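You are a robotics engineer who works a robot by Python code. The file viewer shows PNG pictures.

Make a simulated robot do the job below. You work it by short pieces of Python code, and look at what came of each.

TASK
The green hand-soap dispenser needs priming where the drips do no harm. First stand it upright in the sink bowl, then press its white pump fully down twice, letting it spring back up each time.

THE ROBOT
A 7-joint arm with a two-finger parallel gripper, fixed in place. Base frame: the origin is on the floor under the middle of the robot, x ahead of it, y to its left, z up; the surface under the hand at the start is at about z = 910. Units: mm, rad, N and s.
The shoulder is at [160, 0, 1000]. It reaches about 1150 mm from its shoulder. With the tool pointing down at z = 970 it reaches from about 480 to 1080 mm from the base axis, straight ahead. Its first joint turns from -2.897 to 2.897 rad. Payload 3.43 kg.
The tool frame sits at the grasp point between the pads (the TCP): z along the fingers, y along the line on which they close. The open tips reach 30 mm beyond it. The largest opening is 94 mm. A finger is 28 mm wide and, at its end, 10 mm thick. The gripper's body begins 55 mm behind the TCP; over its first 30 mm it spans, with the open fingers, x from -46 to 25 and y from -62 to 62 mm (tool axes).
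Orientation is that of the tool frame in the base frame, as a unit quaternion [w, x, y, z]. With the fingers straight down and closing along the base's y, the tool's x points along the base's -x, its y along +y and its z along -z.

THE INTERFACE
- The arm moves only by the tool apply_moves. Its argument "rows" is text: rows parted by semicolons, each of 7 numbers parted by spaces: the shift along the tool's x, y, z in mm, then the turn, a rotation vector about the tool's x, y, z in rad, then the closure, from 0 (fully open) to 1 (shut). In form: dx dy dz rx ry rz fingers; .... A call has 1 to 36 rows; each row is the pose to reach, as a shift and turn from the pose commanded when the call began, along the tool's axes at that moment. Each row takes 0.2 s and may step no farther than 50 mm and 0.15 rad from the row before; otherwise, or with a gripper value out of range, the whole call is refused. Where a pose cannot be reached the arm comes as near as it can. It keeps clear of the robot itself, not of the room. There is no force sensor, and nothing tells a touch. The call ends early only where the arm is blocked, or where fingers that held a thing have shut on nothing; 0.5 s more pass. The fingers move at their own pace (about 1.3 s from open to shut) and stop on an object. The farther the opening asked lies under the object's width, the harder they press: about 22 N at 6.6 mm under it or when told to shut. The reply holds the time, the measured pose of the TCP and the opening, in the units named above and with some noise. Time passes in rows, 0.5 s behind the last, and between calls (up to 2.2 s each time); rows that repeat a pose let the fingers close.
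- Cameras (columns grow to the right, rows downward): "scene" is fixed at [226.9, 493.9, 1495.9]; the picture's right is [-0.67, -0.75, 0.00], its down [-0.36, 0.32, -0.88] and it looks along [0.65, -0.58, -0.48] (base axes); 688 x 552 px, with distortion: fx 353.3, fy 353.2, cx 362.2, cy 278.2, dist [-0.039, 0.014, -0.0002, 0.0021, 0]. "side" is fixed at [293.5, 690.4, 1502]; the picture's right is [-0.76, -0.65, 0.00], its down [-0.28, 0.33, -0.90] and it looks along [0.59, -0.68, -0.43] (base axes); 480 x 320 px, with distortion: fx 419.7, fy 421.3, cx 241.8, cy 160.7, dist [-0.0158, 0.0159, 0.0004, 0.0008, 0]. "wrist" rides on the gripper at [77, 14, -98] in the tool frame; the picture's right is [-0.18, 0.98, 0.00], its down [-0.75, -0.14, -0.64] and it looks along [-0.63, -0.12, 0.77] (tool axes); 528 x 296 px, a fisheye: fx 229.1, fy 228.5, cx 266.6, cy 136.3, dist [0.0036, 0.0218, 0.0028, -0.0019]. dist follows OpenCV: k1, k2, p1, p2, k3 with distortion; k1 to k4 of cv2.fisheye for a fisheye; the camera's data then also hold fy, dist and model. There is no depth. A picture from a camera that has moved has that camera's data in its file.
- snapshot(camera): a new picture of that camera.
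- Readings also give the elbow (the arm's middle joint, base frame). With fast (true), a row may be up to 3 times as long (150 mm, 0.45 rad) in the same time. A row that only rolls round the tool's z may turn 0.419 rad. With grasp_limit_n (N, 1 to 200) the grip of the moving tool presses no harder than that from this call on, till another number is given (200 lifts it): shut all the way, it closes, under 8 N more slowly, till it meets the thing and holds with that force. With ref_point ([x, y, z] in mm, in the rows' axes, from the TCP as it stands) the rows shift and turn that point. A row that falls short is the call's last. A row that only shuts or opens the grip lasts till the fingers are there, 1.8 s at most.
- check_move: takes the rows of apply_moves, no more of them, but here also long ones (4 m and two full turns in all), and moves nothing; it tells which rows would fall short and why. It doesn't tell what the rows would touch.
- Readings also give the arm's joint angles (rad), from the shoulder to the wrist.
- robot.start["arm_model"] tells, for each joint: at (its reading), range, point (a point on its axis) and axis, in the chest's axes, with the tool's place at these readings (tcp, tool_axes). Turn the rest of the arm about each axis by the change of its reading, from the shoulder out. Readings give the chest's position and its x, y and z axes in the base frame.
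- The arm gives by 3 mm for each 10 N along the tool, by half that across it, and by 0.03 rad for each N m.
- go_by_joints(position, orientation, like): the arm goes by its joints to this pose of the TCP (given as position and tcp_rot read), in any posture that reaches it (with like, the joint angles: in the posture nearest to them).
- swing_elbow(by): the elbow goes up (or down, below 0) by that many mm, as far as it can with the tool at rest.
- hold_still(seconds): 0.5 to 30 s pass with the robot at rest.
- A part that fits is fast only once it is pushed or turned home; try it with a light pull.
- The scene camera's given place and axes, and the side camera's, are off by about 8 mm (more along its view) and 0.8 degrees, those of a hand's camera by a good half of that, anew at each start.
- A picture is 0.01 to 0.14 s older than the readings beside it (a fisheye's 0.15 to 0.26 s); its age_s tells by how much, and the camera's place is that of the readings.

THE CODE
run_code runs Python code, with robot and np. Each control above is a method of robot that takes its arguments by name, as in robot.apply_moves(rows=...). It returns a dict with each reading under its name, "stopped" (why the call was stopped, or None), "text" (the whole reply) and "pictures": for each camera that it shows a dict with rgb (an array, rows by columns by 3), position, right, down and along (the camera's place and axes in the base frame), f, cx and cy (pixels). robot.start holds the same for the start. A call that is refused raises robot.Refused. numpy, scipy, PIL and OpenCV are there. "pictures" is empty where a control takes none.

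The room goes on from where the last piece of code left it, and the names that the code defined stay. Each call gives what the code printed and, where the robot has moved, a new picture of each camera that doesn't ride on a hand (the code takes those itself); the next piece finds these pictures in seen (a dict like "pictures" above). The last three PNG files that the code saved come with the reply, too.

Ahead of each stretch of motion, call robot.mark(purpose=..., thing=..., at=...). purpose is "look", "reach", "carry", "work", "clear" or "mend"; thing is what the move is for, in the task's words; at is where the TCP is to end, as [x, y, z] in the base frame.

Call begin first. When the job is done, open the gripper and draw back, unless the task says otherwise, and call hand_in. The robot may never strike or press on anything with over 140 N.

Request:
begin()

```text
The code runs in /workdir/runs/start0.
clock: 0.0
position: [559.3, -323.3, 1264.9]
tcp_rot: [0.0, 0.0, 1.0, 0.0]
opening: 93.9
joint angles: [0.677, 0.054, -0.007, 1.663, 0.0, 1.424, -0.684]
elbow: [214.3, -45.1, 1496.5]
chest position: [160.2, 0.3, 999.5]
chest axes: [[1.0, 0.0, -0.0005], [0.0, 1.0, 0.0], [0.0005, 0.0, 1.0]]
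at 0 s; pictures: scene, side
```

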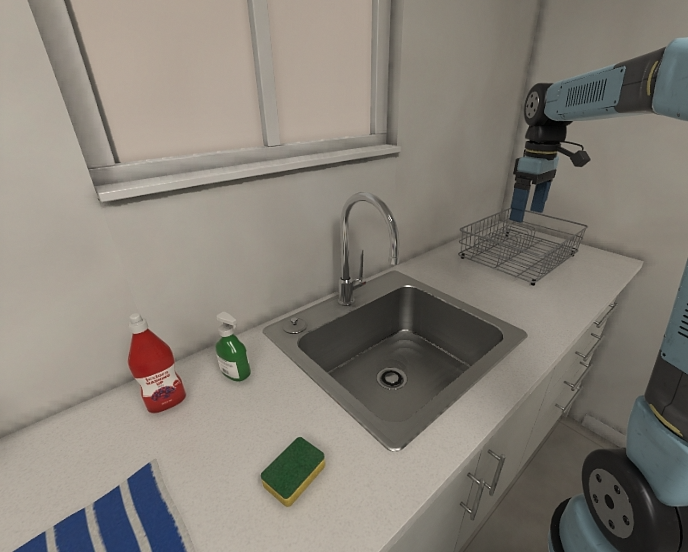

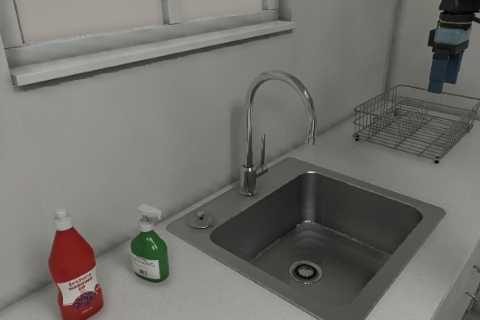

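```python
import cv2
from PIL import Image
print(robot.start.keys())
print(robot.start['arm_model'])
for k,v in robot.start['pictures'].items():
    print(k,{a:(b if a!='rgb' else b.shape) for a,b in v.items()})
w=robot.snapshot(camera='wrist')
print(w['text'])
wp=w['pictures']['wrist']
print({a:(b if a!='rgb' else b.shape) for a,b in wp.items()})
Image.fromarray(wp['rgb']).resize((1056,592),Image.LANCZOS).save('w0.png')
def crop(p,box,s,name):
    im=Image.fromarray(p['rgb']).crop(box)
    im=im.resize((im.width*s,im.height*s),Image.BICUBIC); im.save(name)
P0=robot.start['pictures']
crop(P0['scene'],(190,295,280,395),9,'a.png')
crop(P0['side'],(105,190,195,290),9,'b.png')
```

```text
dict_keys(['stopped', 'text', 'clock', 'position', 'tcp_rot', 'opening', 'joint angles', 'elbow', 'chest position', 'chest axes', 'pictures', 'arm_model'])
{'at': [0.67719, 0.05445, -0.00646, 1.66312, 0.00035, 1.42419, -0.68365], 'range': [[-2.86234, 2.86234], [-1.46608, 2.05949], [-2.56563, 2.56563], [0.03491, 2.56563], [-2.86234, 2.86234], [-2.00713, 2.00713], [-3.00197, 3.00197]], 'point': [[-0.4, 0.0, -158.5], [-0.5, 0.0, 1.5], [5.8, -5.1, 150.8], [53.6, -44.0, 496.7], [166.9, -136.3, 518.5], [397.3, -324.0, 474.7], [397.3, -324.0, 404.7]], 'axis': [[0.0005, 0.0, -1.0], [0.6266, 0.7794, 0.0003], [0.0419, -0.0341, 0.9985], [0.6316, 0.7753, -0.0001], [0.767, -0.6249, -0.1458], [0.6316, 0.7753, 0.0002], [0.0004, 0.0, -1.0]], 'slides': [False, False, False, False, False, False, False], 'tcp': [397.4, -324.0, 269.7], 'tool_axes': [[-1.0, 0.0, -0.0004], [0.0, 1.0, 0.0], [0.0004, 0.0, -1.0]]}
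scene {'position': array([ 226.9,  493.9, 1495.9]), 'right': array([-0.665 , -0.7468,  0.    ]), 'down': array([-0.3615,  0.3219, -0.8751]), 'along': array([ 0.6535, -0.5819, -0.484 ]), 'f': 353.3, 'cx': 362.2, 'cy': 278.2, 'fy': 353.2, 'dist': array([-0.039 ,  0.014 , -0.0002,  0.0021,  0.    ]), 'model': 'radial', 'age_s': 0.065, 'rgb': (552, 688, 3)}
wrist {'position': array([ 484.2, -310.1, 1365. ]), 'right': array([1.850e-01, 9.827e-01, 4.000e-04]), 'down': array([ 0.7538, -0.1421,  0.6415]), 'along': array([ 0.6304, -0.1184, -0.7671]), 'f': 229.1, 'cx': 266.6, 'cy': 136.3, 'fy': 228.5, 'dist': array([ 0.0036,  0.0218,  0.0028, -0.0019]), 'model': 'fisheye', 'age_s': 0.244, 'rgb': (296, 528, 3)}
side {'position': array([ 293.5,  690.4, 1502. ]), 'right': array([-0.7594, -0.6506,  0.    ]), 'down': array([-0.2826,  0.3299, -0.9007]), 'along': array([ 0.586 , -0.684 , -0.4344]), 'f': 419.7, 'cx': 241.8, 'cy': 160.7, 'fy': 421.3, 'dist': array([-0.0158,  0.0159,  0.0004,  0.0008,  0.    ]), 'model': 'radial', 'age_s': 0.112, 'rgb': (320, 480, 3)}
taken
{'position': array([ 484.2, -310.1, 1365. ]), 'right': array([1.850e-01, 9.827e-01, 4.000e-04]), 'down': array([ 0.7538, -0.1421,  0.6415]), 'along': array([ 0.6304, -0.1184, -0.7671]), 'f': 229.1, 'cx': 266.6, 'cy': 136.3, 'fy': 228.5, 'dist': array([ 0.0036,  0.0218,  0.0028, -0.0019]), 'model': 'fisheye', 'age_s': 0.244, 'rgb': (296, 528, 3)}
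at 0 s; pictures: w0.png, a.png, b.png
```

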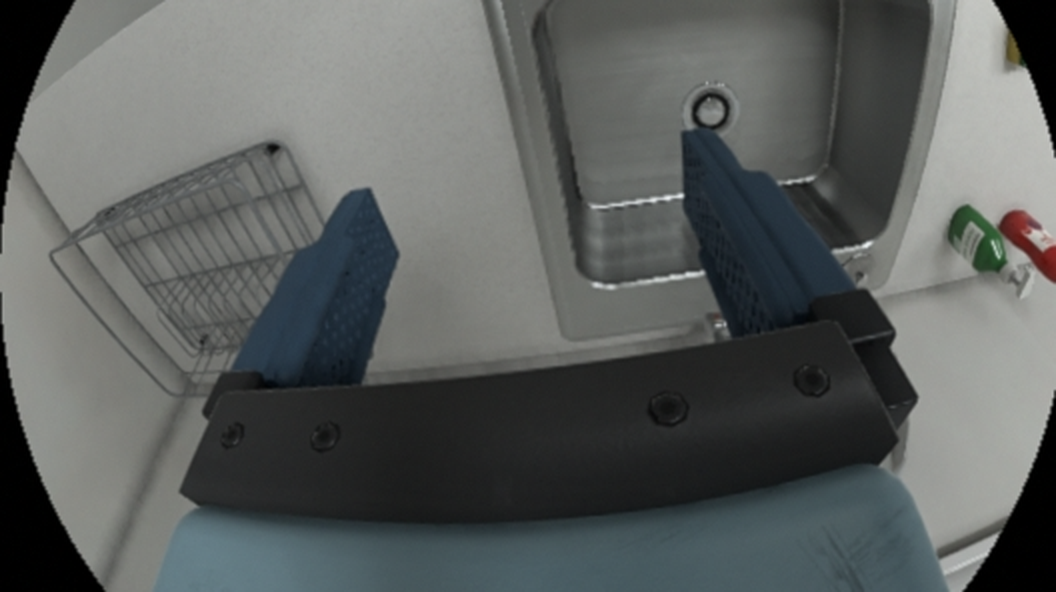

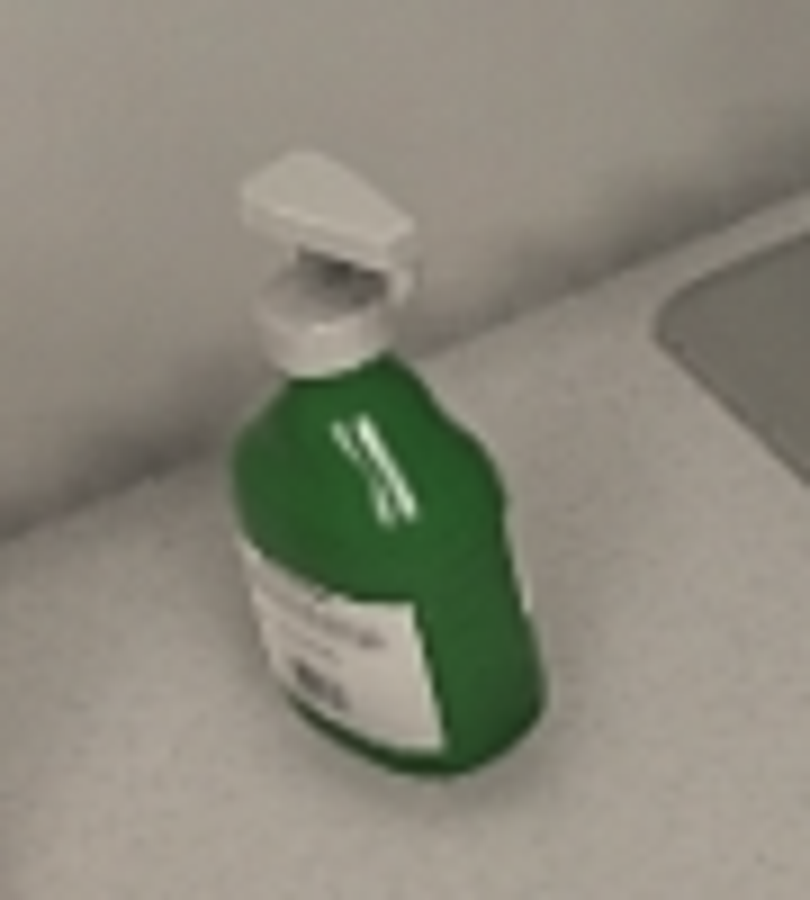

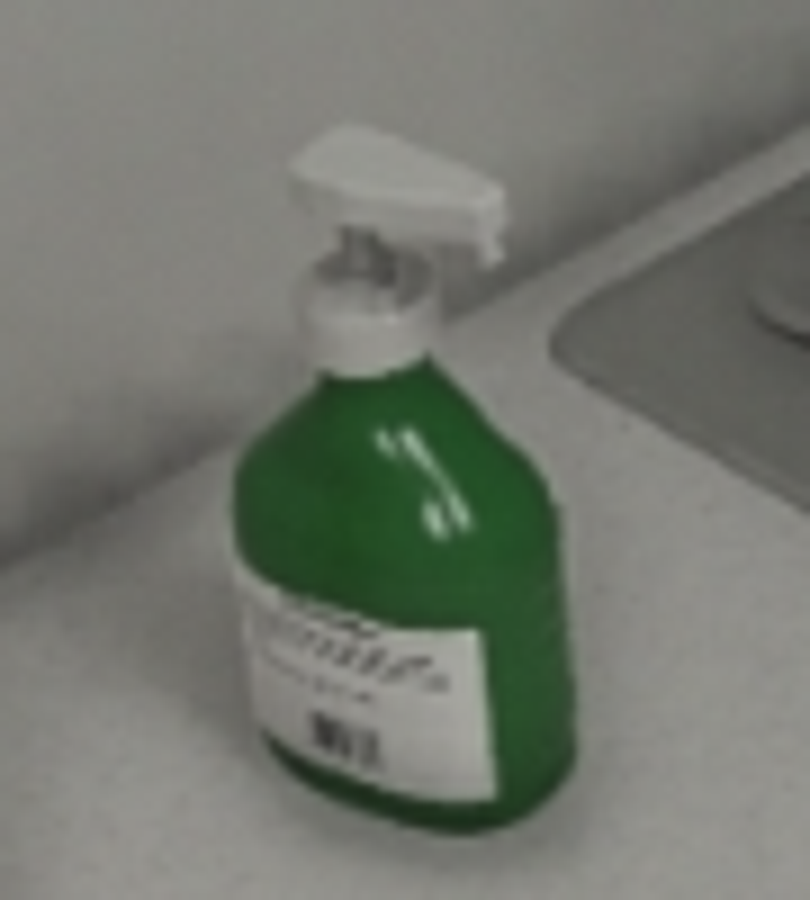

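```python
from scipy.spatial.transform import Rotation as Rot
from scipy.optimize import least_squares
def Kof(p): return np.array([[p['f'],0,p['cx']],[0,p.get('fy',p['f']),p['cy']],[0,0,1.]])
def Rof(p): return np.array([p['right'],p['down'],p['along']])
def ray(p,u,v):
    pt=np.array([[[u,v]]],float)
    if p['model']=='fisheye': n=cv2.fisheye.undistortPoints(pt,Kof(p),np.array(p['dist']))[0,0]
    else: n=cv2.undistortPoints(pt,Kof(p),np.array(p['dist']))[0,0]
    d=Rof(p).T@np.array([n[0],n[1],1]); return np.array(p['position'],float),d/np.linalg.norm(d)
def proj(p,X):
    X=np.atleast_2d(np.array(X,float)); c=(X-p['position'])@Rof(p).T
    if p['model']=='fisheye':
        r=np.hypot(c[:,0],c[:,1]); th=np.arctan2(r,c[:,2]); k=p['dist']
        td=th*(1+k[0]*th**2+k[1]*th**4+k[2]*th**6+k[3]*th**8)
        return np.c_[p['f']*td*c[:,0]/r+p['cx'],p['fy']*td*c[:,1]/r+p['cy']]
    return cv2.projectPoints(c,np.zeros(3),np.zeros(3),Kof(p),np.array(p['dist']))[0][:,0]
def onz(p,u,v,z):
    o,d=ray(p,u,v); return o+d*(z-o[2])/d[2]
def tri(obs):
    A=np.zeros((3,3));b=np.zeros(3)
    rs=[ray(*o) for o in obs]
    for o,d in rs:
        M=np.eye(3)-np.outer(d,d);A+=M;b+=M@o
    X=np.linalg.solve(A,b)
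    return X.round(1),[round(float(np.linalg.norm(np.cross(X-o,d))),1) for o,d in rs]
S,D,W=P0['scene'],P0['side'],wp
crop(S,(250,180,540,460),4,'a.png')
crop(D,(155,60,455,320),4,'b.png')
crop(W,(230,0,528,190),4,'c.png')
print('drain',tri([(S,391.5,377.5),(D,305,271),(W,355,55)]))
print('pump top',tri([(S,190+310/9,295+185/9),(D,105+365/9,190+160/9),(W,514,138)]))
print('collar',tri([(S,190+325/9,295+325/9),(D,105+370/9,190+320/9),(W,503,135)]))
```

```text
drain (array([742. , -89.7, 738.9]), [8.8, 8.1, 3.6])
pump top (array([ 860.7,  305.2, 1077.2]), [4.9, 7.9, 7.9])
collar (array([ 874.6,  303.6, 1034.2]), [7.7, 6.8, 2.0])
at 0 s; pictures: a.png, b.png, c.png
```

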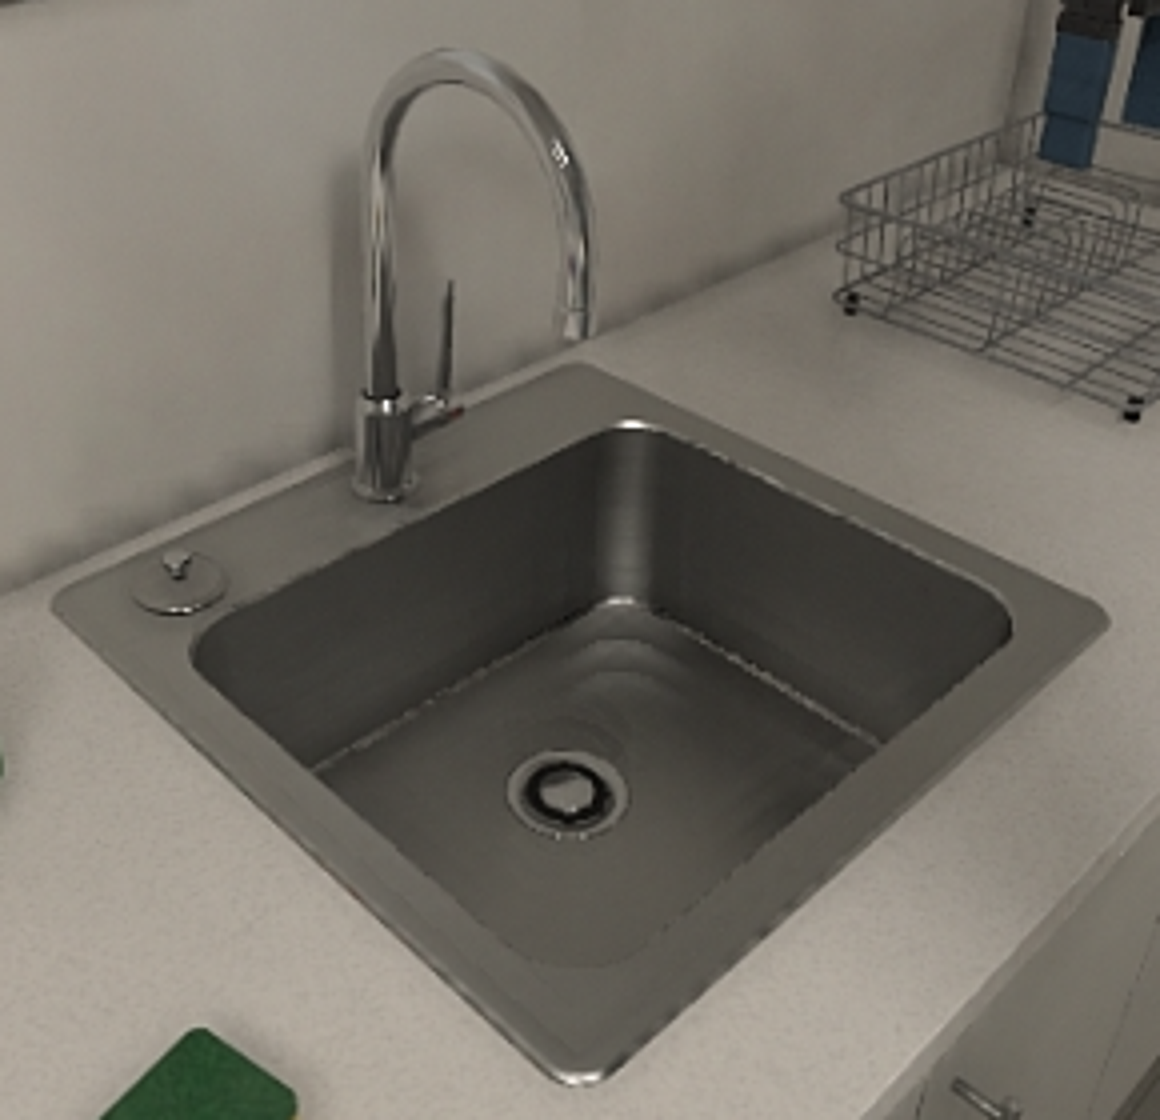

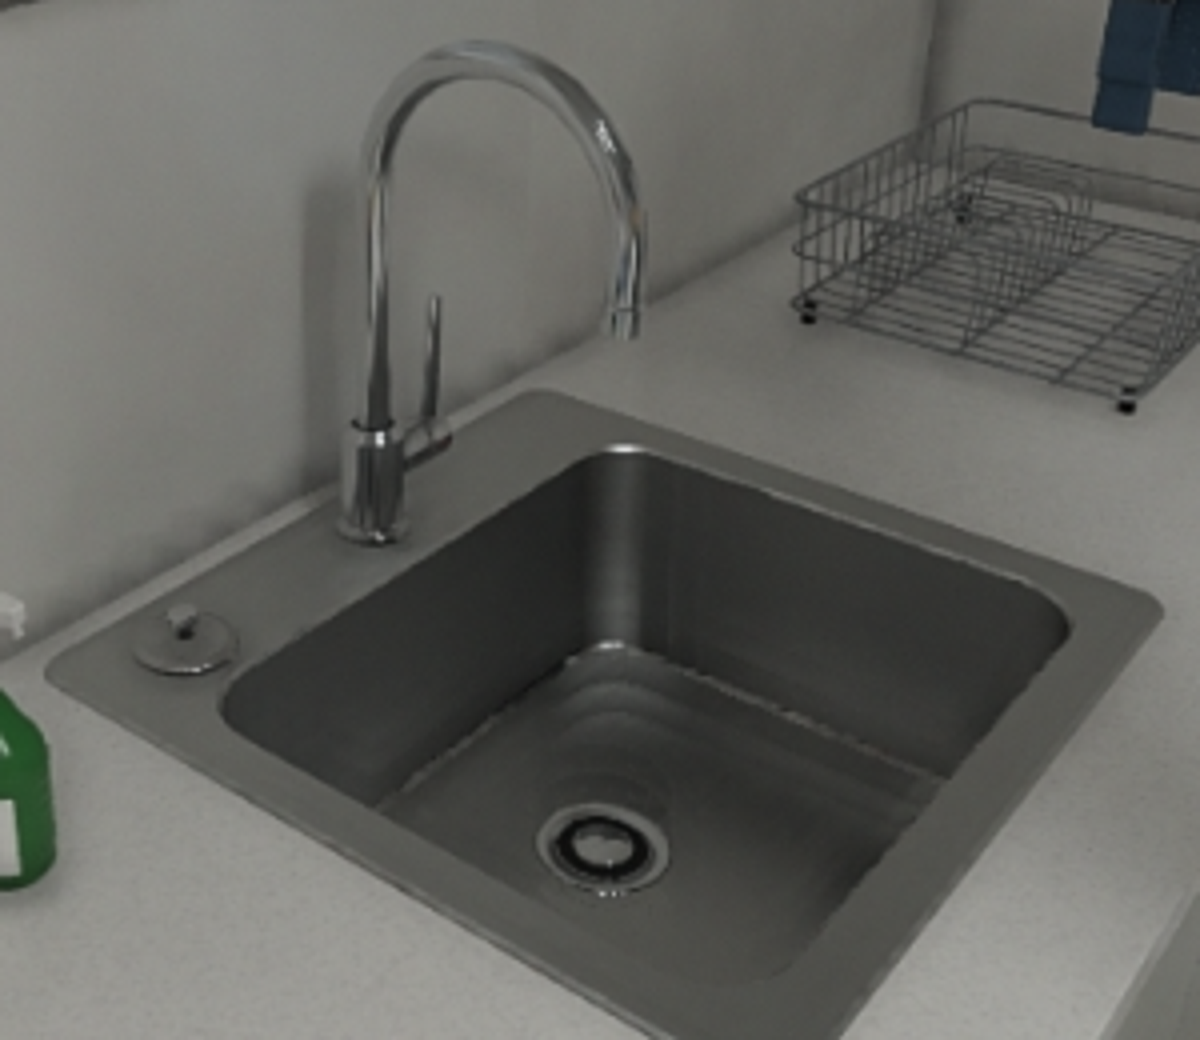

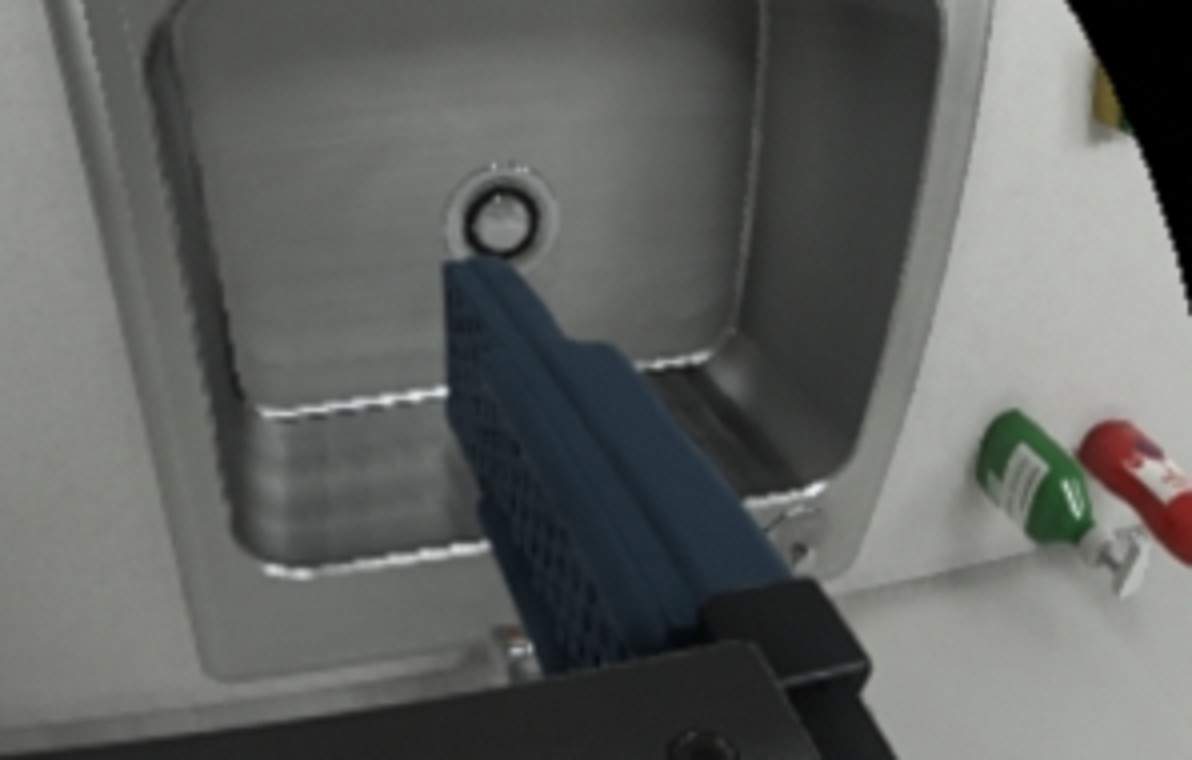

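```python
np.set_printoptions(precision=3,suppress=True,linewidth=150)
def c2(x0,y0,s): return lambda X,Y:(x0+(X+.5)/s-.5,y0+(Y+.5)/s-.5)
s4=c2(250,180,4);d4=c2(155,60,4);w4=c2(230,0,4)
s9=c2(190,295,9);d9=c2(105,190,9)
for n,a,b,c in [('rim back right',(575,362),(540,390),(210,675)),('rim back left',(52,605),(45,675),(845,580)),('rim front right',(1110,618),(1163,607),None),('plug knob',(177,560),(182,614),(800,555)),('drain',(568,795),(603,848),(502,221)),
  ('spout',(577,337),(625,337),None),('taptop',(452,48),(485,40),None),('tapbase',(385,485),(373,530),None),('lever',(451,281),(435,295),None),('inner br',(630,425),(622,448),(255,565)),('floor br',(620,602),(612,647),(255,410)),('foot1',(851,308),(808,317),None),('foot2',(1132,414),(1127,405),None)]:
    obs=[(S,*s4(*a)),(D,*d4(*b))]+([(W,*w4(*c))] if c else [])
    print(n,tri(obs),[onz(*o,912).round(0)[:2] for o in obs])
for n,a in [('rim fl',(580,1085)),('in bl',(195,645)),('in fl',(575,967)),('in fr',(1012,625)),('left',(350,810)),('front',(800,810)),('back',(400,528)),('right',(820,503))]:
    print(n,onz(S,*s4(*a),912))
print('bottle foot')
for a in [(290,705),(360,755),(440,775),(510,750),(545,700)]: print(onz(S,*s9(*a),910))
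for a in [(265,750),(350,810),(460,835),(540,810),(577,760)]: print(onz(D,*d9(*a),910))
for a in [(980,470),(985,440),(1010,410)]: print(onz(W,*w4(*a),910))
print('red',onz(S,165,400,910))
print('wall',onz(S,100,392,910),onz(S,430,251,910))
print('sill',tri([(S,100,196),(D,14,78)]),tri([(S,400,148),(D,296,25)]))
```

```text
rim back right (array([ 994.1, -356. ,  905.8]), [12.6, 10.6, 2.7]) [array([ 986., -331.]), array([ 987., -362.]), array([ 986., -358.])]
rim back left (array([987. , 175.8, 911.3]), [11.3, 8.3, 8.4]) [array([975., 188.]), array([984., 168.]), array([999., 180.])]
rim front right (array([ 475.3, -272.8,  955.5]), [2.6, 2.6]) [array([ 492., -331.]), array([ 492., -353.])]
plug knob (array([939. , 101.3, 933.7]), [8.7, 8.5, 2.6]) [array([963.,  97.]), array([970.,  66.]), array([959., 118.])]
drain (array([741. , -89.1, 737.6]), [9.2, 8.4, 2.7]) [array([621.,  54.]), array([642.,  79.]), array([ 668., -152.])]
spout (array([ 724.4,  -45.8, 1133.8]), [3.7, 3.7]) [array([1019., -368.]), array([ 993., -501.])]
taptop (array([ 815.4,  -30.8, 1285.4]), [2.9, 2.9]) [array([1836., -942.]), array([ 1736., -1301.])]
tapbase (array([896.3, -38.8, 952.4]), [2.8, 2.8]) [array([941., -75.]), array([945., -96.])]
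lever (array([ 901.3, -106. , 1092.2]), [4.7, 4.7]) [array([1189., -364.]), array([1181., -469.])]
inner br (array([ 888. , -311.3,  905.4]), [13.0, 11.4, 3.2]) [array([ 878., -284.]), array([ 880., -317.]), array([ 885., -314.])]
floor br (array([ 871.6, -293.9,  738.8]), [12.5, 11.0, 3.1]) [array([ 723., -101.]), array([739., -82.]), array([ 766., -300.])]
foot1 (array([ 825.1, -503.2,  972.1]), [3.9, 3.9]) [array([ 887., -610.]), array([ 891., -648.])]
foot2 (array([ 572.4, -496.8,  975.6]), [3.5, 3.5]) [array([ 610., -611.]), array([ 610., -648.])]
rim fl [490.889 180.238 912.   ]
in bl [874.635 138.778 912.   ]
in fl [537.429 135.197 912.   ]
in fr [ 532.698 -275.545  912.   ]
left [694.186 153.041 912.   ]
front [526.854 -34.538 912.   ]
back [889.188 -46.677 912.   ]
right [ 704.919 -303.053  912.   ]
bottle foot
[895.577 335.901 910.   ]
[866.584 329.582 910.   ]
[846.647 317.187 910.   ]
[843.076 299.925 910.   ]
[853.678 285.042 910.   ]
[913.094 314.455 910.   ]
[881.694 314.11  910.   ]
[856.204 302.961 910.   ]
[848.837 285.821 910.   ]
[855.356 269.272 910.   ]
[903.233 296.939 910.   ]
[872.381 288.242 910.   ]
[845.795 306.181 910.   ]
red [897.079 461.242 910.   ]
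wall [1015.738  564.456  910.   ] [1005.685 -561.084  910.   ]
sill (array([ 964.1,  440.1, 1335.8]), [3.1, 3.1]) (array([ 933.4, -276.6, 1340.7]), [2.4, 2.4])
at 0 s; pictures: none, as the robot has not moved
```

```python
def overlay(p,box,s,name,pts=None,lines=None):
    im=np.array(Image.fromarray(p['rgb']).crop(box).resize(((box[2]-box[0])*s,(box[3]-box[1])*s),Image.BICUBIC))
    f=lambda X:((proj(p,X)-np.array(box[:2])+.5)*s-.5)
    if pts is not None:
        for q in f(pts): cv2.circle(im,tuple(int(round(a)) for a in q),3,(255,0,0),-1)
    for L in lines or []:
        cv2.polylines(im,[f(L).round().astype(np.int32)],False,(255,255,0),1,cv2.LINE_AA)
    Image.fromarray(im).save(name); return im
def q2R(q): return Rot.from_quat([q[1],q[2],q[3],q[0]]).as_matrix()
R0=q2R(robot.start['tcp_rot']);p0=np.array(robot.start['position'])
def tips(p,R,op): return np.array([p+R@np.array([x,s*(op/2+t),30]) for s in(1,-1) for x in(-14,14) for t in(0,10)])
overlay(S,(490,140,600,240),9,'a.png',tips(p0,R0,94))
overlay(D,(400,20,480,110),10,'b.png',tips(p0,R0,94))
overlay(W,(100,40,420,200),4,'c.png',tips(p0,R0,94));
```

```text
at 0 s; pictures: a.png, b.png, c.png
```

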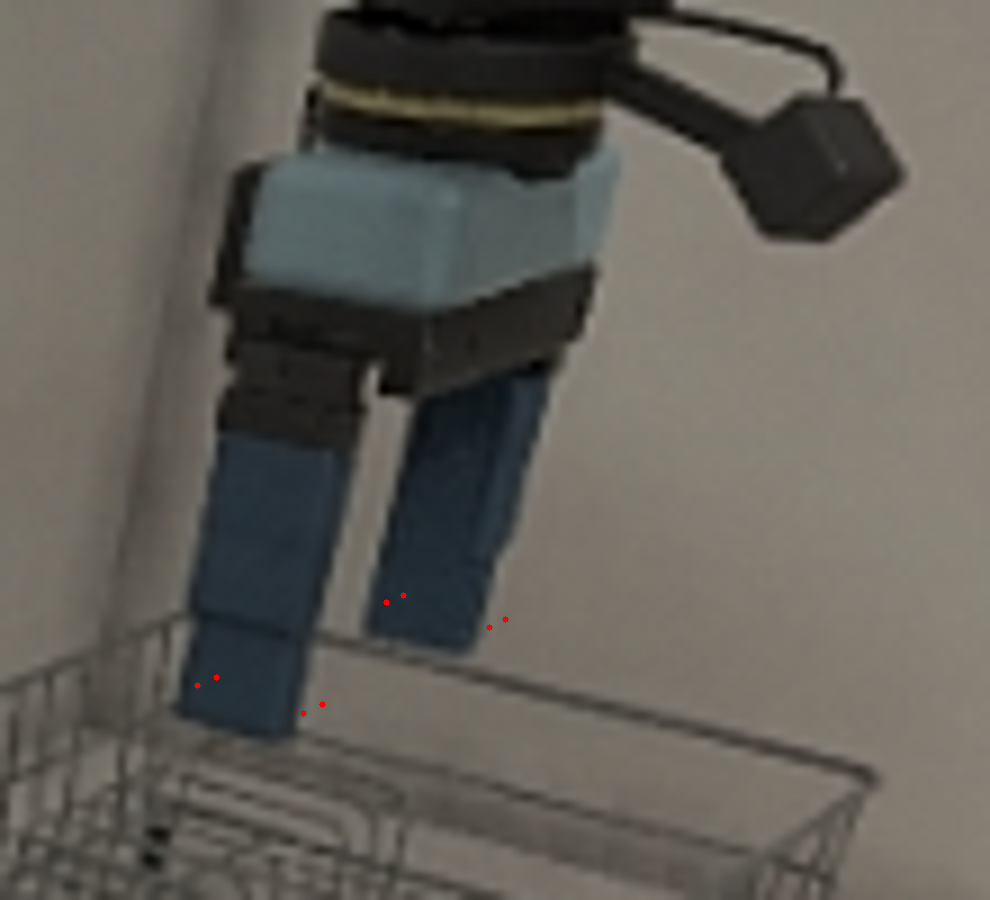

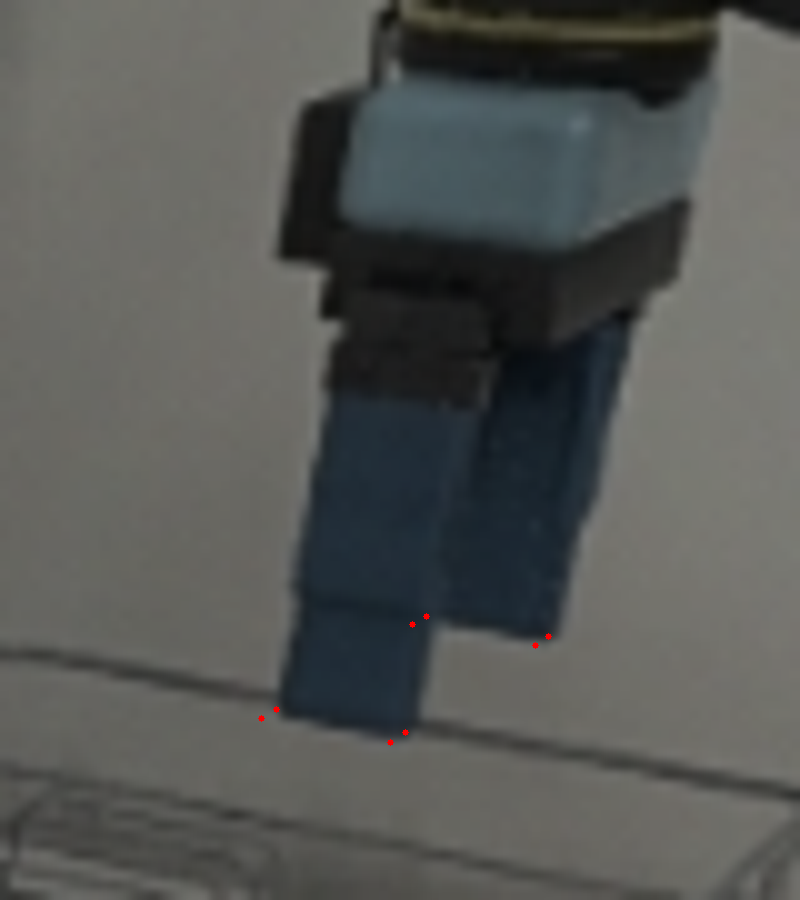

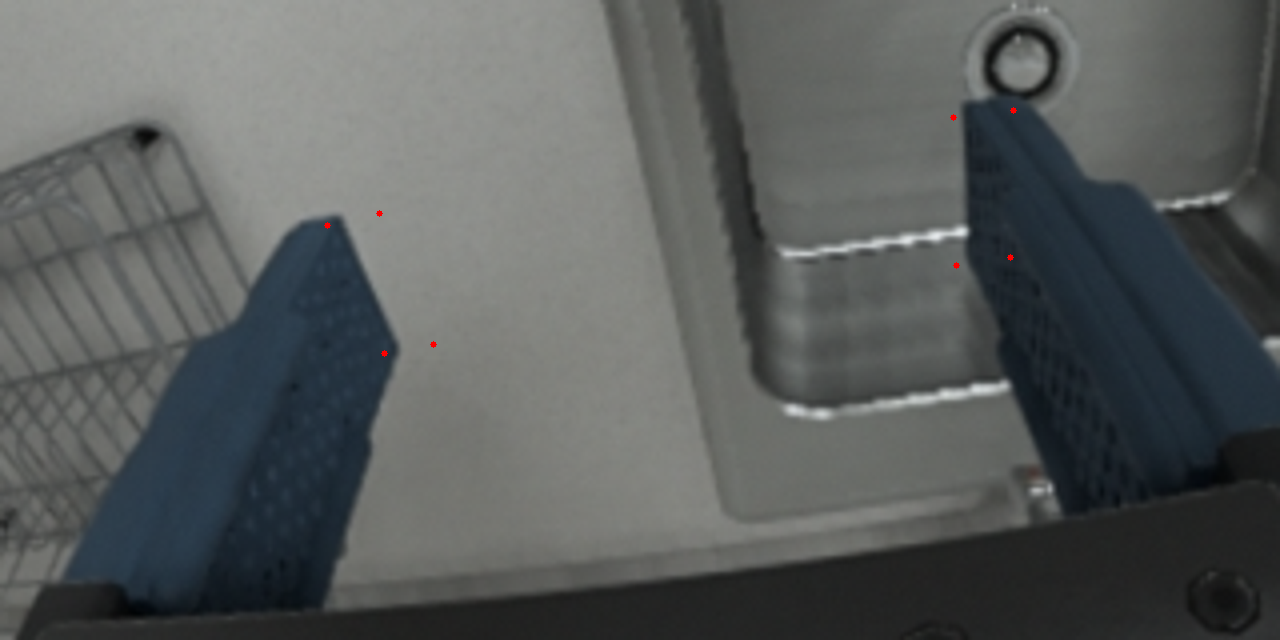

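```python
def adj(p,x):
    q=dict(p);R=Rof(p)
    q['position']=np.array(p['position'])+R.T@x[:3]
    R2=Rot.from_rotvec(x[3:6]).as_matrix()@R
    q['right'],q['down'],q['along']=R2
    return q
S['cam']=0;D['cam']=1;W['cam']=2
LM={}
def add(n,p,uv,sig=1.0): LM.setdefault(n,[]).append((p,uv,sig))
for n,a,b,c,sg in [('plug',(177,560),(182,614),(800,560),1.2),('drain',(568,795),(603,848),(502,221),.5),
  ('spout',(577,337),(625,337),None,.7),('lever',(451,281),(435,295),None,.6),('foot1',(851,308),(808,317),None,.6),('foot2',(1132,414),(1127,405),None,.6),('foot3',(1028,220),(962,215),None,.8),
  ('rim_br',(578,362),(542,390),(213,675),1.5),('rim_bl',(53,603),(46,673),(845,578),1.5),('rim_fr',(1108,612),(1162,604),None,1.5)]:
    add(n,S,s4(*a),sg);add(n,D,d4(*b),sg)
    if c: add(n,W,w4(*c),sg)
ww=c2(100,40,4)
add('foot2',W,ww(147,135),.8);add('foot1',W,ww(5,520),1.0)
add('collar',S,s9(325,325),.7);add('collar',D,d9(370,315),.7);add('collar',W,w4(1097,543),.8)
add('nozzle',S,s9(402,232),.7);add('nozzle',D,d9(492,192),.7);add('nozzle',W,w4(1140,528),1.0)
KN=[]
def known(p,Xt,pos,R,uv,sig): KN.append((p,pos+R@np.array(Xt,float),uv,sig))
sa=c2(490,140,9);da=c2(400,20,10)
for Xt,a in [((-14,57,30),(176,712)),((14,52,30),(290,740)),((-14,-47,30),(366,633)),((14,-52,30),(468,653))]: known(S,Xt,p0,R0,sa(*a),.8)
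for Xt,a in [((-14,57,30),(277,714)),((14,52,30),(412,736)),((14,-52,30),(552,640))]: known(D,Xt,p0,R0,da(*a),.8)
for Xt,a in [((14,-47,30),(341,215)),((-14,-47,30),(399,349)),((14,47,30),(963,102)),((-14,47,30),(967,258))]: known(W,Xt,p0,R0,ww(*a),1.0)
ZP={'rim_br':(912,2),'rim_bl':(912,2),'rim_fr':(912,2),'foot1':(914,3),'foot2':(914,3),'foot3':(914,3)}
def BA(verbose=True):
    names=list(LM)
    x0=np.r_[np.zeros(18),np.concatenate([tri([(p,*uv) for p,uv,s in LM[n]])[0] for n in names])]
    sp=np.r_[[6,6,10,.01,.01,.01]*2,4,4,6,.006,.006,.006]
    def res(x):
        r=[x[:18]/sp]
        A=lambda p:adj(p,x[6*p['cam']:6*p['cam']+6])
        for i,n in enumerate(names):
            X=x[18+3*i:21+3*i]
            for p,uv,s in LM[n]: r.append((proj(A(p),X)[0]-uv)/s)
            if n in ZP: r.append([(X[2]-ZP[n][0])/ZP[n][1]])
        for p,X,uv,s in KN: r.append((proj(A(p),X)[0]-uv)/s)
        return np.concatenate(r)
    o=least_squares(res,x0,loss='soft_l1',f_scale=2,x_scale='jac')
    x=o.x;sd=np.sqrt(np.diag(np.linalg.inv(o.jac.T@o.jac)))
    global CAL,LX
    CAL=x[:18].reshape(3,6);LX={n:x[18+3*i:21+3*i] for i,n in enumerate(names)}
    if verbose:
        print(CAL,o.cost)
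        for i,n in enumerate(names): print(n,LX[n].round(1),sd[18+3*i:21+3*i].round(1),[float(np.linalg.norm(proj(C(p),LX[n])[0]-uv).round(1)) for p,uv,s in LM[n]])
        print([(proj(C(p),X)[0]-uv).round(1).tolist() for p,X,uv,s in KN])
def C(p): return adj(p,CAL[p['cam']])
BA()
for a in [(290,705),(360,755),(440,775),(510,750),(545,700)]: print(onz(C(S),*s9(*a),912))
for a in [(265,750),(350,810),(460,835),(540,810),(577,760)]: print(onz(C(D),*d9(*a),912))
for a in [(980,470),(985,440),(1010,410)]: print(onz(C(W),*w4(*a),912))
```

```text
[[-2.918  3.978  5.51  -0.014 -0.011 -0.   ]
 [ 2.145  6.03  -2.607 -0.004  0.006  0.003]
 [ 1.038 -1.111 12.363 -0.002 -0.007 -0.009]] 171.96677044509053
plug [942.1  96.3 935.9] [4.9 4.3 4. ] [0.2, 0.0, 0.2]
drain [741.2 -90.3 745.5] [3.2 3.2 3.5] [0.1, 0.2, 0.4]
spout [ 753.7  -87.5 1114.2] [ 7.7 10.5  5.9] [0.0, 0.0]
lever [ 954.2 -166.1 1063.7] [10.6 11.6  6.7] [0.1, 0.1]
foot1 [ 928.8 -709.1  890.6] [17.3 35.6 16.4] [2.0, 1.5, 66.3]
foot2 [ 610.3 -625.9  920. ] [2.4 4.9 3.4] [0.6, 0.5, 0.9]
foot3 [  903.4 -1007.2   913.9] [ 6.7 14.1  3. ] [0.3, 0.2]
rim_br [ 986.5 -352.5  912.6] [5.5 4.8 1.9] [1.9, 1.0, 1.4]
rim_bl [987.7 170.1 912.2] [5.6 4.9 1.9] [0.4, 0.9, 2.3]
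rim_fr [ 498.5 -355.8  912. ] [3.3 7.2 2. ] [0.6, 0.5]
collar [ 877.9  299.5 1035.2] [4.2 4.3 3.2] [0.2, 0.3, 1.0]
nozzle [ 843.9  288.5 1073.8] [4.2 4.3 3.1] [0.2, 0.4, 3.0]
[[-0.3, 0.3], [-0.0, -0.2], [-0.6, 0.1], [0.3, 0.1], [-0.3, 0.2], [-0.0, -0.1], [0.5, 0.0], [-0.2, -1.0], [0.7, 0.8], [-0.1, -0.6], [-0.4, 0.8]]
[901.144 322.175 912.   ]
[872.002 316.185 912.   ]
[852.008 304.001 912.   ]
[848.497 286.736 912.   ]
[859.239 271.671 912.   ]
[908.583 320.843 912.   ]
[877.284 320.355 912.   ]
[851.987 309.131 912.   ]
[844.808 292.019 912.   ]
[851.463 275.555 912.   ]
[906.622 294.013 912.   ]
[876.029 285.355 912.   ]
[849.967 303.432 912.   ]
at 0 s; pictures: none, as the robot has not moved
```

```python
LM['foot1']=LM['foot1'][:2]
BA()
def green_contour(p,box,s=8):
    im=np.array(Image.fromarray(p['rgb']).crop(box).resize(((box[2]-box[0])*s,(box[3]-box[1])*s),Image.BICUBIC)).astype(float)
    g=(im[...,1]-(im[...,0]+im[...,2])/2)/(im[...,1]+8)
    m=(g>0.17).astype(np.uint8)
    cs,_=cv2.findContours(m,cv2.RETR_EXTERNAL,cv2.CHAIN_APPROX_NONE)
    c=np.vstack([c[:,0] for c in cs if cv2.contourArea(c)>s*s*6])
    return (c+.5)/s-.5+np.array(box[:2])
def ring(cx,cy,z,a,b,yaw,n=2,N=73):
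    t=np.linspace(0,2*np.pi,N);x=a*np.sign(np.cos(t))*abs(np.cos(t))**(2/n);y=b*np.sign(np.sin(t))*abs(np.sin(t))**(2/n)
    return np.c_[cx+x*np.cos(yaw)-y*np.sin(yaw),cy+x*np.sin(yaw)+y*np.cos(yaw),np.full(N,z)]
def brings(x):
    cx,cy,yaw,a,b,z0,z1,z2,rn=x
    return [ring(cx,cy,z0,a-3,b-3,yaw,2.2),ring(cx,cy,z0+4,a,b,yaw,2.2),ring(cx,cy,z1,a,b,yaw,2.2),ring(cx,cy,z2,rn,rn,0)]
views=[(S,(205,325,260,390)),(D,(120,222,180,290)),(W,(468,95,506,142))]
ang=np.linspace(0,2*np.pi,48,endpoint=False);U=np.c_[np.cos(ang),np.sin(ang)]
def fitb(views,x0):
    sup=[(green_contour(p,b)@U.T).max(0) for p,b in views]
    f=lambda x:np.concatenate([(proj(C(p),np.vstack(brings(x)))@U.T).max(0)-s for (p,b),s in zip(views,sup)])
    o=least_squares(f,x0,loss='soft_l1',x_scale=[1,1,.03,1,1,1,1,1,1]);print(o.x,np.std(o.fun));return o.x
xb=fitb(views,[878,299,.2,37,25,910,995,1025,13])
for (p,b),n in zip(views,'abc'): overlay(p,(b[0]-10,b[1]-25,min(b[2]+15,p['rgb'].shape[1]),b[3]+12),8,n+'.png',lines=brings(xb))
```

```text
[[ 0.696 -2.153  3.562 -0.007 -0.007 -0.   ]
 [ 1.34   1.062 -5.355  0.001  0.006  0.003]
 [ 1.83  -1.422 11.88   0.    -0.002 -0.007]] 13.862033252300735
plug [945.2  95.8 932.5] [4.8 4.1 4. ] [0.1, 0.1, 0.1]
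drain [743.2 -91.8 740.1] [3.1 3.  3.3] [0.0, 0.0, 0.0]
spout [ 756.   -90.3 1112. ] [ 7.6 10.2  5.9] [0.0, 0.0]
lever [ 955.  -165.6 1061.7] [10.3 11.2  6.6] [0.2, 0.2]
foot1 [ 892.8 -634.6  914. ] [5.  8.4 2.9] [0.2, 0.2]
foot2 [ 611.7 -630.9  915.5] [2.3 4.1 2.5] [0.1, 0.3, 0.4]
foot3 [ 897.2 -988.9  914. ] [ 6.4 13.1  3. ] [0.3, 0.2]
rim_br [ 987.6 -353.2  912. ] [5.3 4.6 1.9] [1.2, 0.1, 0.9]
rim_bl [989.1 170.9 911.5] [5.5 4.7 1.9] [0.8, 1.2, 2.2]
rim_fr [ 497.2 -353.1  912. ] [3.3 7.  2. ] [0.7, 0.6]
collar [ 881.2  299.5 1033.1] [4.  4.1 3.1] [0.1, 0.2, 0.5]
nozzle [ 847.5  288.  1072. ] [4.1 4.1 3. ] [0.2, 0.5, 3.7]
[[-0.3, 0.3], [-0.0, -0.2], [-0.4, -0.2], [0.5, -0.1], [-0.1, 0.0], [0.0, -0.3], [0.6, -0.3], [0.1, -1.0], [1.0, 0.5], [-0.3, -0.5], [-0.5, 0.8]]
[ 881.59   298.513    0.252   37.568   24.435  911.825  988.047 1013.058   13.582] 0.5848137437656424
at 0 s; pictures: a.png, b.png, c.png
```

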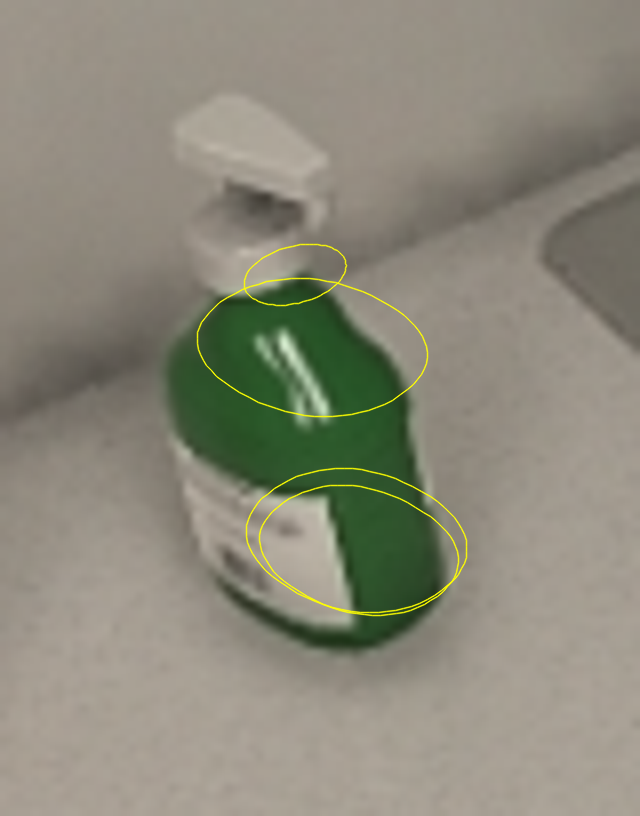

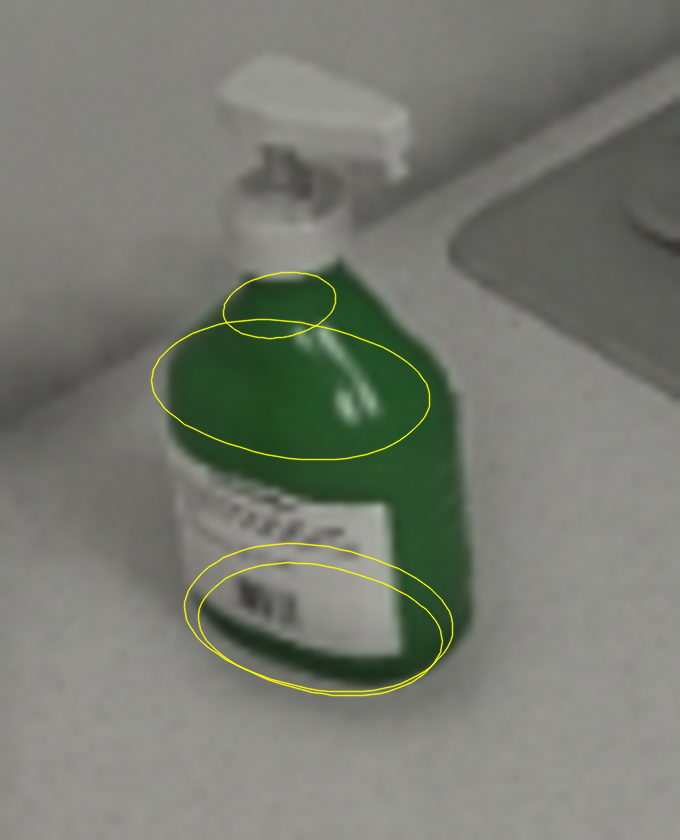

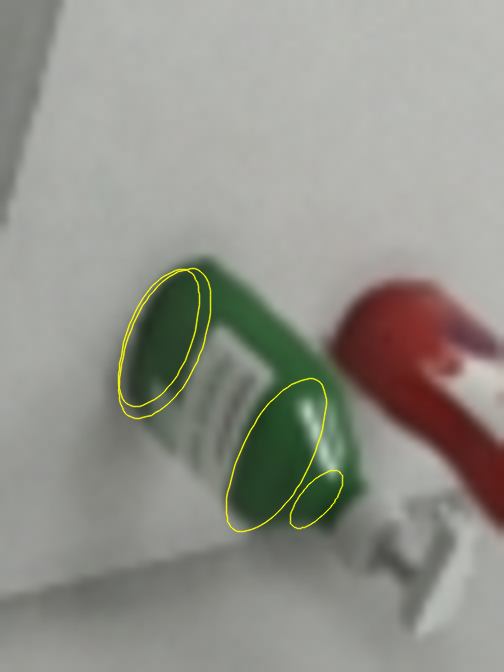

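```python
from scipy.interpolate import CubicSpline
from scipy.spatial.transform import Slerp
print('sill',tri([(C(S),99,195),(C(D),13,77)]),tri([(C(S),400,148),(C(D),296,25)]))
print('taptop',tri([(C(S),*s4(452,48)),(C(D),*d4(485,40))]))
for n,a in [('left',(350,810)),('front',(800,810)),('back',(400,528)),('right',(820,503))]: print(n,onz(C(S),*s4(*a),912))
RD=np.diag([-1.,1,-1])
def Ryaw(y): return Rot.from_rotvec([0,0,y]).as_matrix()@RD
CMD={'p':p0.copy(),'R':RD.copy(),'g':0.}
def mkrows(poses):
    out=[]
    for p,R,g in poses:
        d=CMD['R'].T@(np.array(p)-CMD['p']);r=Rot.from_matrix(CMD['R'].T@R).as_rotvec()
        out.append(' '.join(f'{a:.2f}' for a in d)+' '+' '.join(f'{a:.4f}' for a in r)+f' {g:.3f}')
    return '; '.join(out)
def bez(ctrl,R1=None,g1=None,vmax=42,n=None):
    from scipy.special import comb
    P=np.array([CMD['p']]+list(ctrl),float);k=len(P)-1;t=np.linspace(0,1,400)
    B=sum(comb(k,i)*(t**i*(1-t)**(k-i))[:,None]*P[i] for i in range(k+1))
    s=np.r_[0,np.cumsum(np.linalg.norm(np.diff(B,axis=0),axis=1))]
    n=n or max(3,int(np.ceil(1.5*s[-1]/vmax)))
    R1=CMD['R'] if R1 is None else R1;g1=CMD['g'] if g1 is None else g1
    sl=Slerp([0,1],Rot.from_matrix([CMD['R'],R1]));out=[]
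    for i in range(1,n+1):
        u=i/n;u=min(1,u*u*(3-2*u))
        out.append((np.array([np.interp(u*s[-1],s,B[:,j]) for j in range(3)]),sl(u).as_matrix(),CMD['g']+(g1-CMD['g'])*u))
    return out
def go(poses,**kw):
    global LAST
    r=robot.apply_moves(rows=mkrows(poses),**kw);LAST=r
    print(r['text'],'| stopped:',r['stopped'])
    if not r['stopped']: CMD['p'],CMD['R'],CMD['g']=np.array(poses[-1][0],float),poses[-1][1],poses[-1][2]
    print('cmd',CMD['p'],'err',np.array(r['position'])-CMD['p'])
    return r
path=bez([(570,0,1275),(660,245,1240),(838,287.5,1150)],Ryaw(.25),.3)
print(len(path),np.array([p for p,_,_ in path]).round(0))
print(robot.check_move(rows=mkrows(path+[((881,299,1055),Ryaw(.25),.3),((670,20,1100),Ryaw(0),.3),((670,20,880),Ryaw(0),.3)]))['text'])
```

```text
sill (array([1017.3,  428.3, 1327.1]), [0.6, 0.6]) (array([ 987.8, -347.2, 1331.8]), [2.1, 2.1])
taptop (array([ 850.9,  -71.5, 1274.8]), [0.7, 0.7])
left [699.782 140.632 912.   ]
front [530.562 -47.901 912.   ]
back [897.17  -63.496 912.   ]
right [ 710.421 -323.004  912.   ]
27 [[ 559. -320. 1265.]
 [ 560. -312. 1265.]
 [ 560. -298. 1266.]
 [ 561. -280. 1266.]
 [ 563. -257. 1266.]
 [ 565. -231. 1267.]
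 [ 568. -201. 1267.]
 [ 571. -169. 1266.]
 [ 576. -134. 1265.]
 [ 582.  -98. 1264.]
 [ 590.  -60. 1262.]
 [ 599.  -21. 1259.]
 [ 610.   17. 1255.]
 [ 623.   56. 1250.]
 [ 638.   93. 1244.]
 [ 655.  128. 1237.]
 [ 674.  161. 1229.]
 [ 695.  190. 1219.]
 [ 717.  215. 1209.]
 [ 739.  237. 1199.]
 [ 761.  254. 1188.]
 [ 782.  266. 1178.]
 [ 801.  275. 1169.]
 [ 816.  281. 1161.]
 [ 828.  285. 1155.]
 [ 835.  287. 1151.]
 [ 838.  288. 1150.]]
every row is in reach
at 0 s; pictures: scene, side
```

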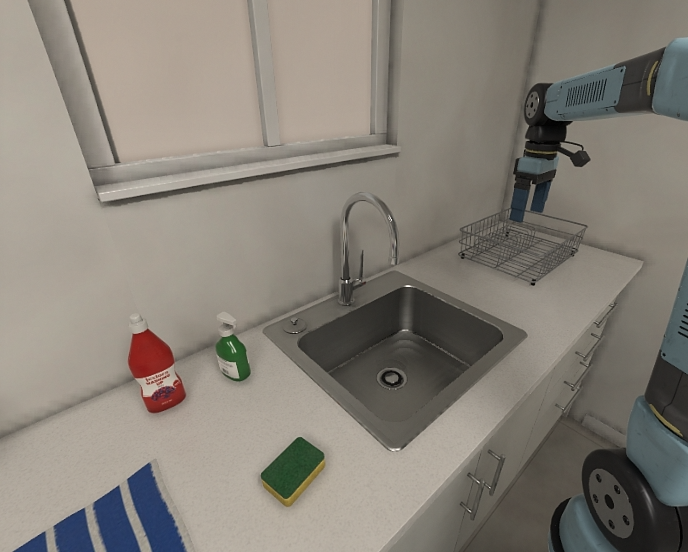

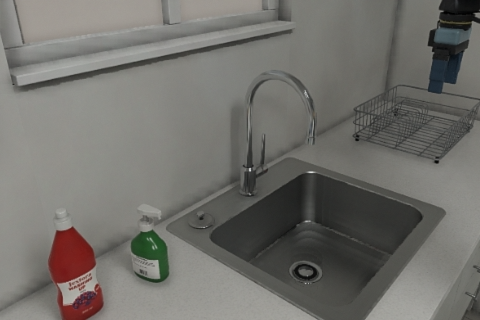

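```python
robot.mark(purpose='reach',thing='green hand-soap dispenser',at=[848,290,1140])
r1=go(bez([(580,0,1275),(720,255,1250),(848,290,1140)],Ryaw(.25),.25,vmax=46))
def snap():
    out=[]
    for i,c in enumerate(['scene','side','wrist']):
        p=robot.snapshot(camera=c)['pictures'][c];p['cam']=i;out.append(p)
    return out
S1,D1,W1=snap()
overlay(C(W1),(0,0,528,296),2,'a.png',lines=brings(xb))
crop(W1,(180,20,340,170),7,'b.png')
```

```text
clock: 6.0
position: [845.8, 290.9, 1144.9]
tcp_rot: [-0.002, -0.125, 0.992, 0.002]
opening: 71.7
joint angles: [-0.106, 0.607, 0.51, 1.208, -0.283, 1.396, 0.339]
elbow: [470.9, 53.1, 1391.6]
joints allow a turn about the tool's z of: [2.967, -3.665]
chest position: [160.4, 0.3, 999.4]
chest axes: [[1.0, 0.0, -0.0007], [0.0, 1.0, -0.0001], [0.0007, 0.0001, 1.0]] | stopped: None
cmd [ 848.  290. 1140.] err [-2.2  0.9  4.9]
at 6 s; pictures: scene, side, a.png, b.png
```

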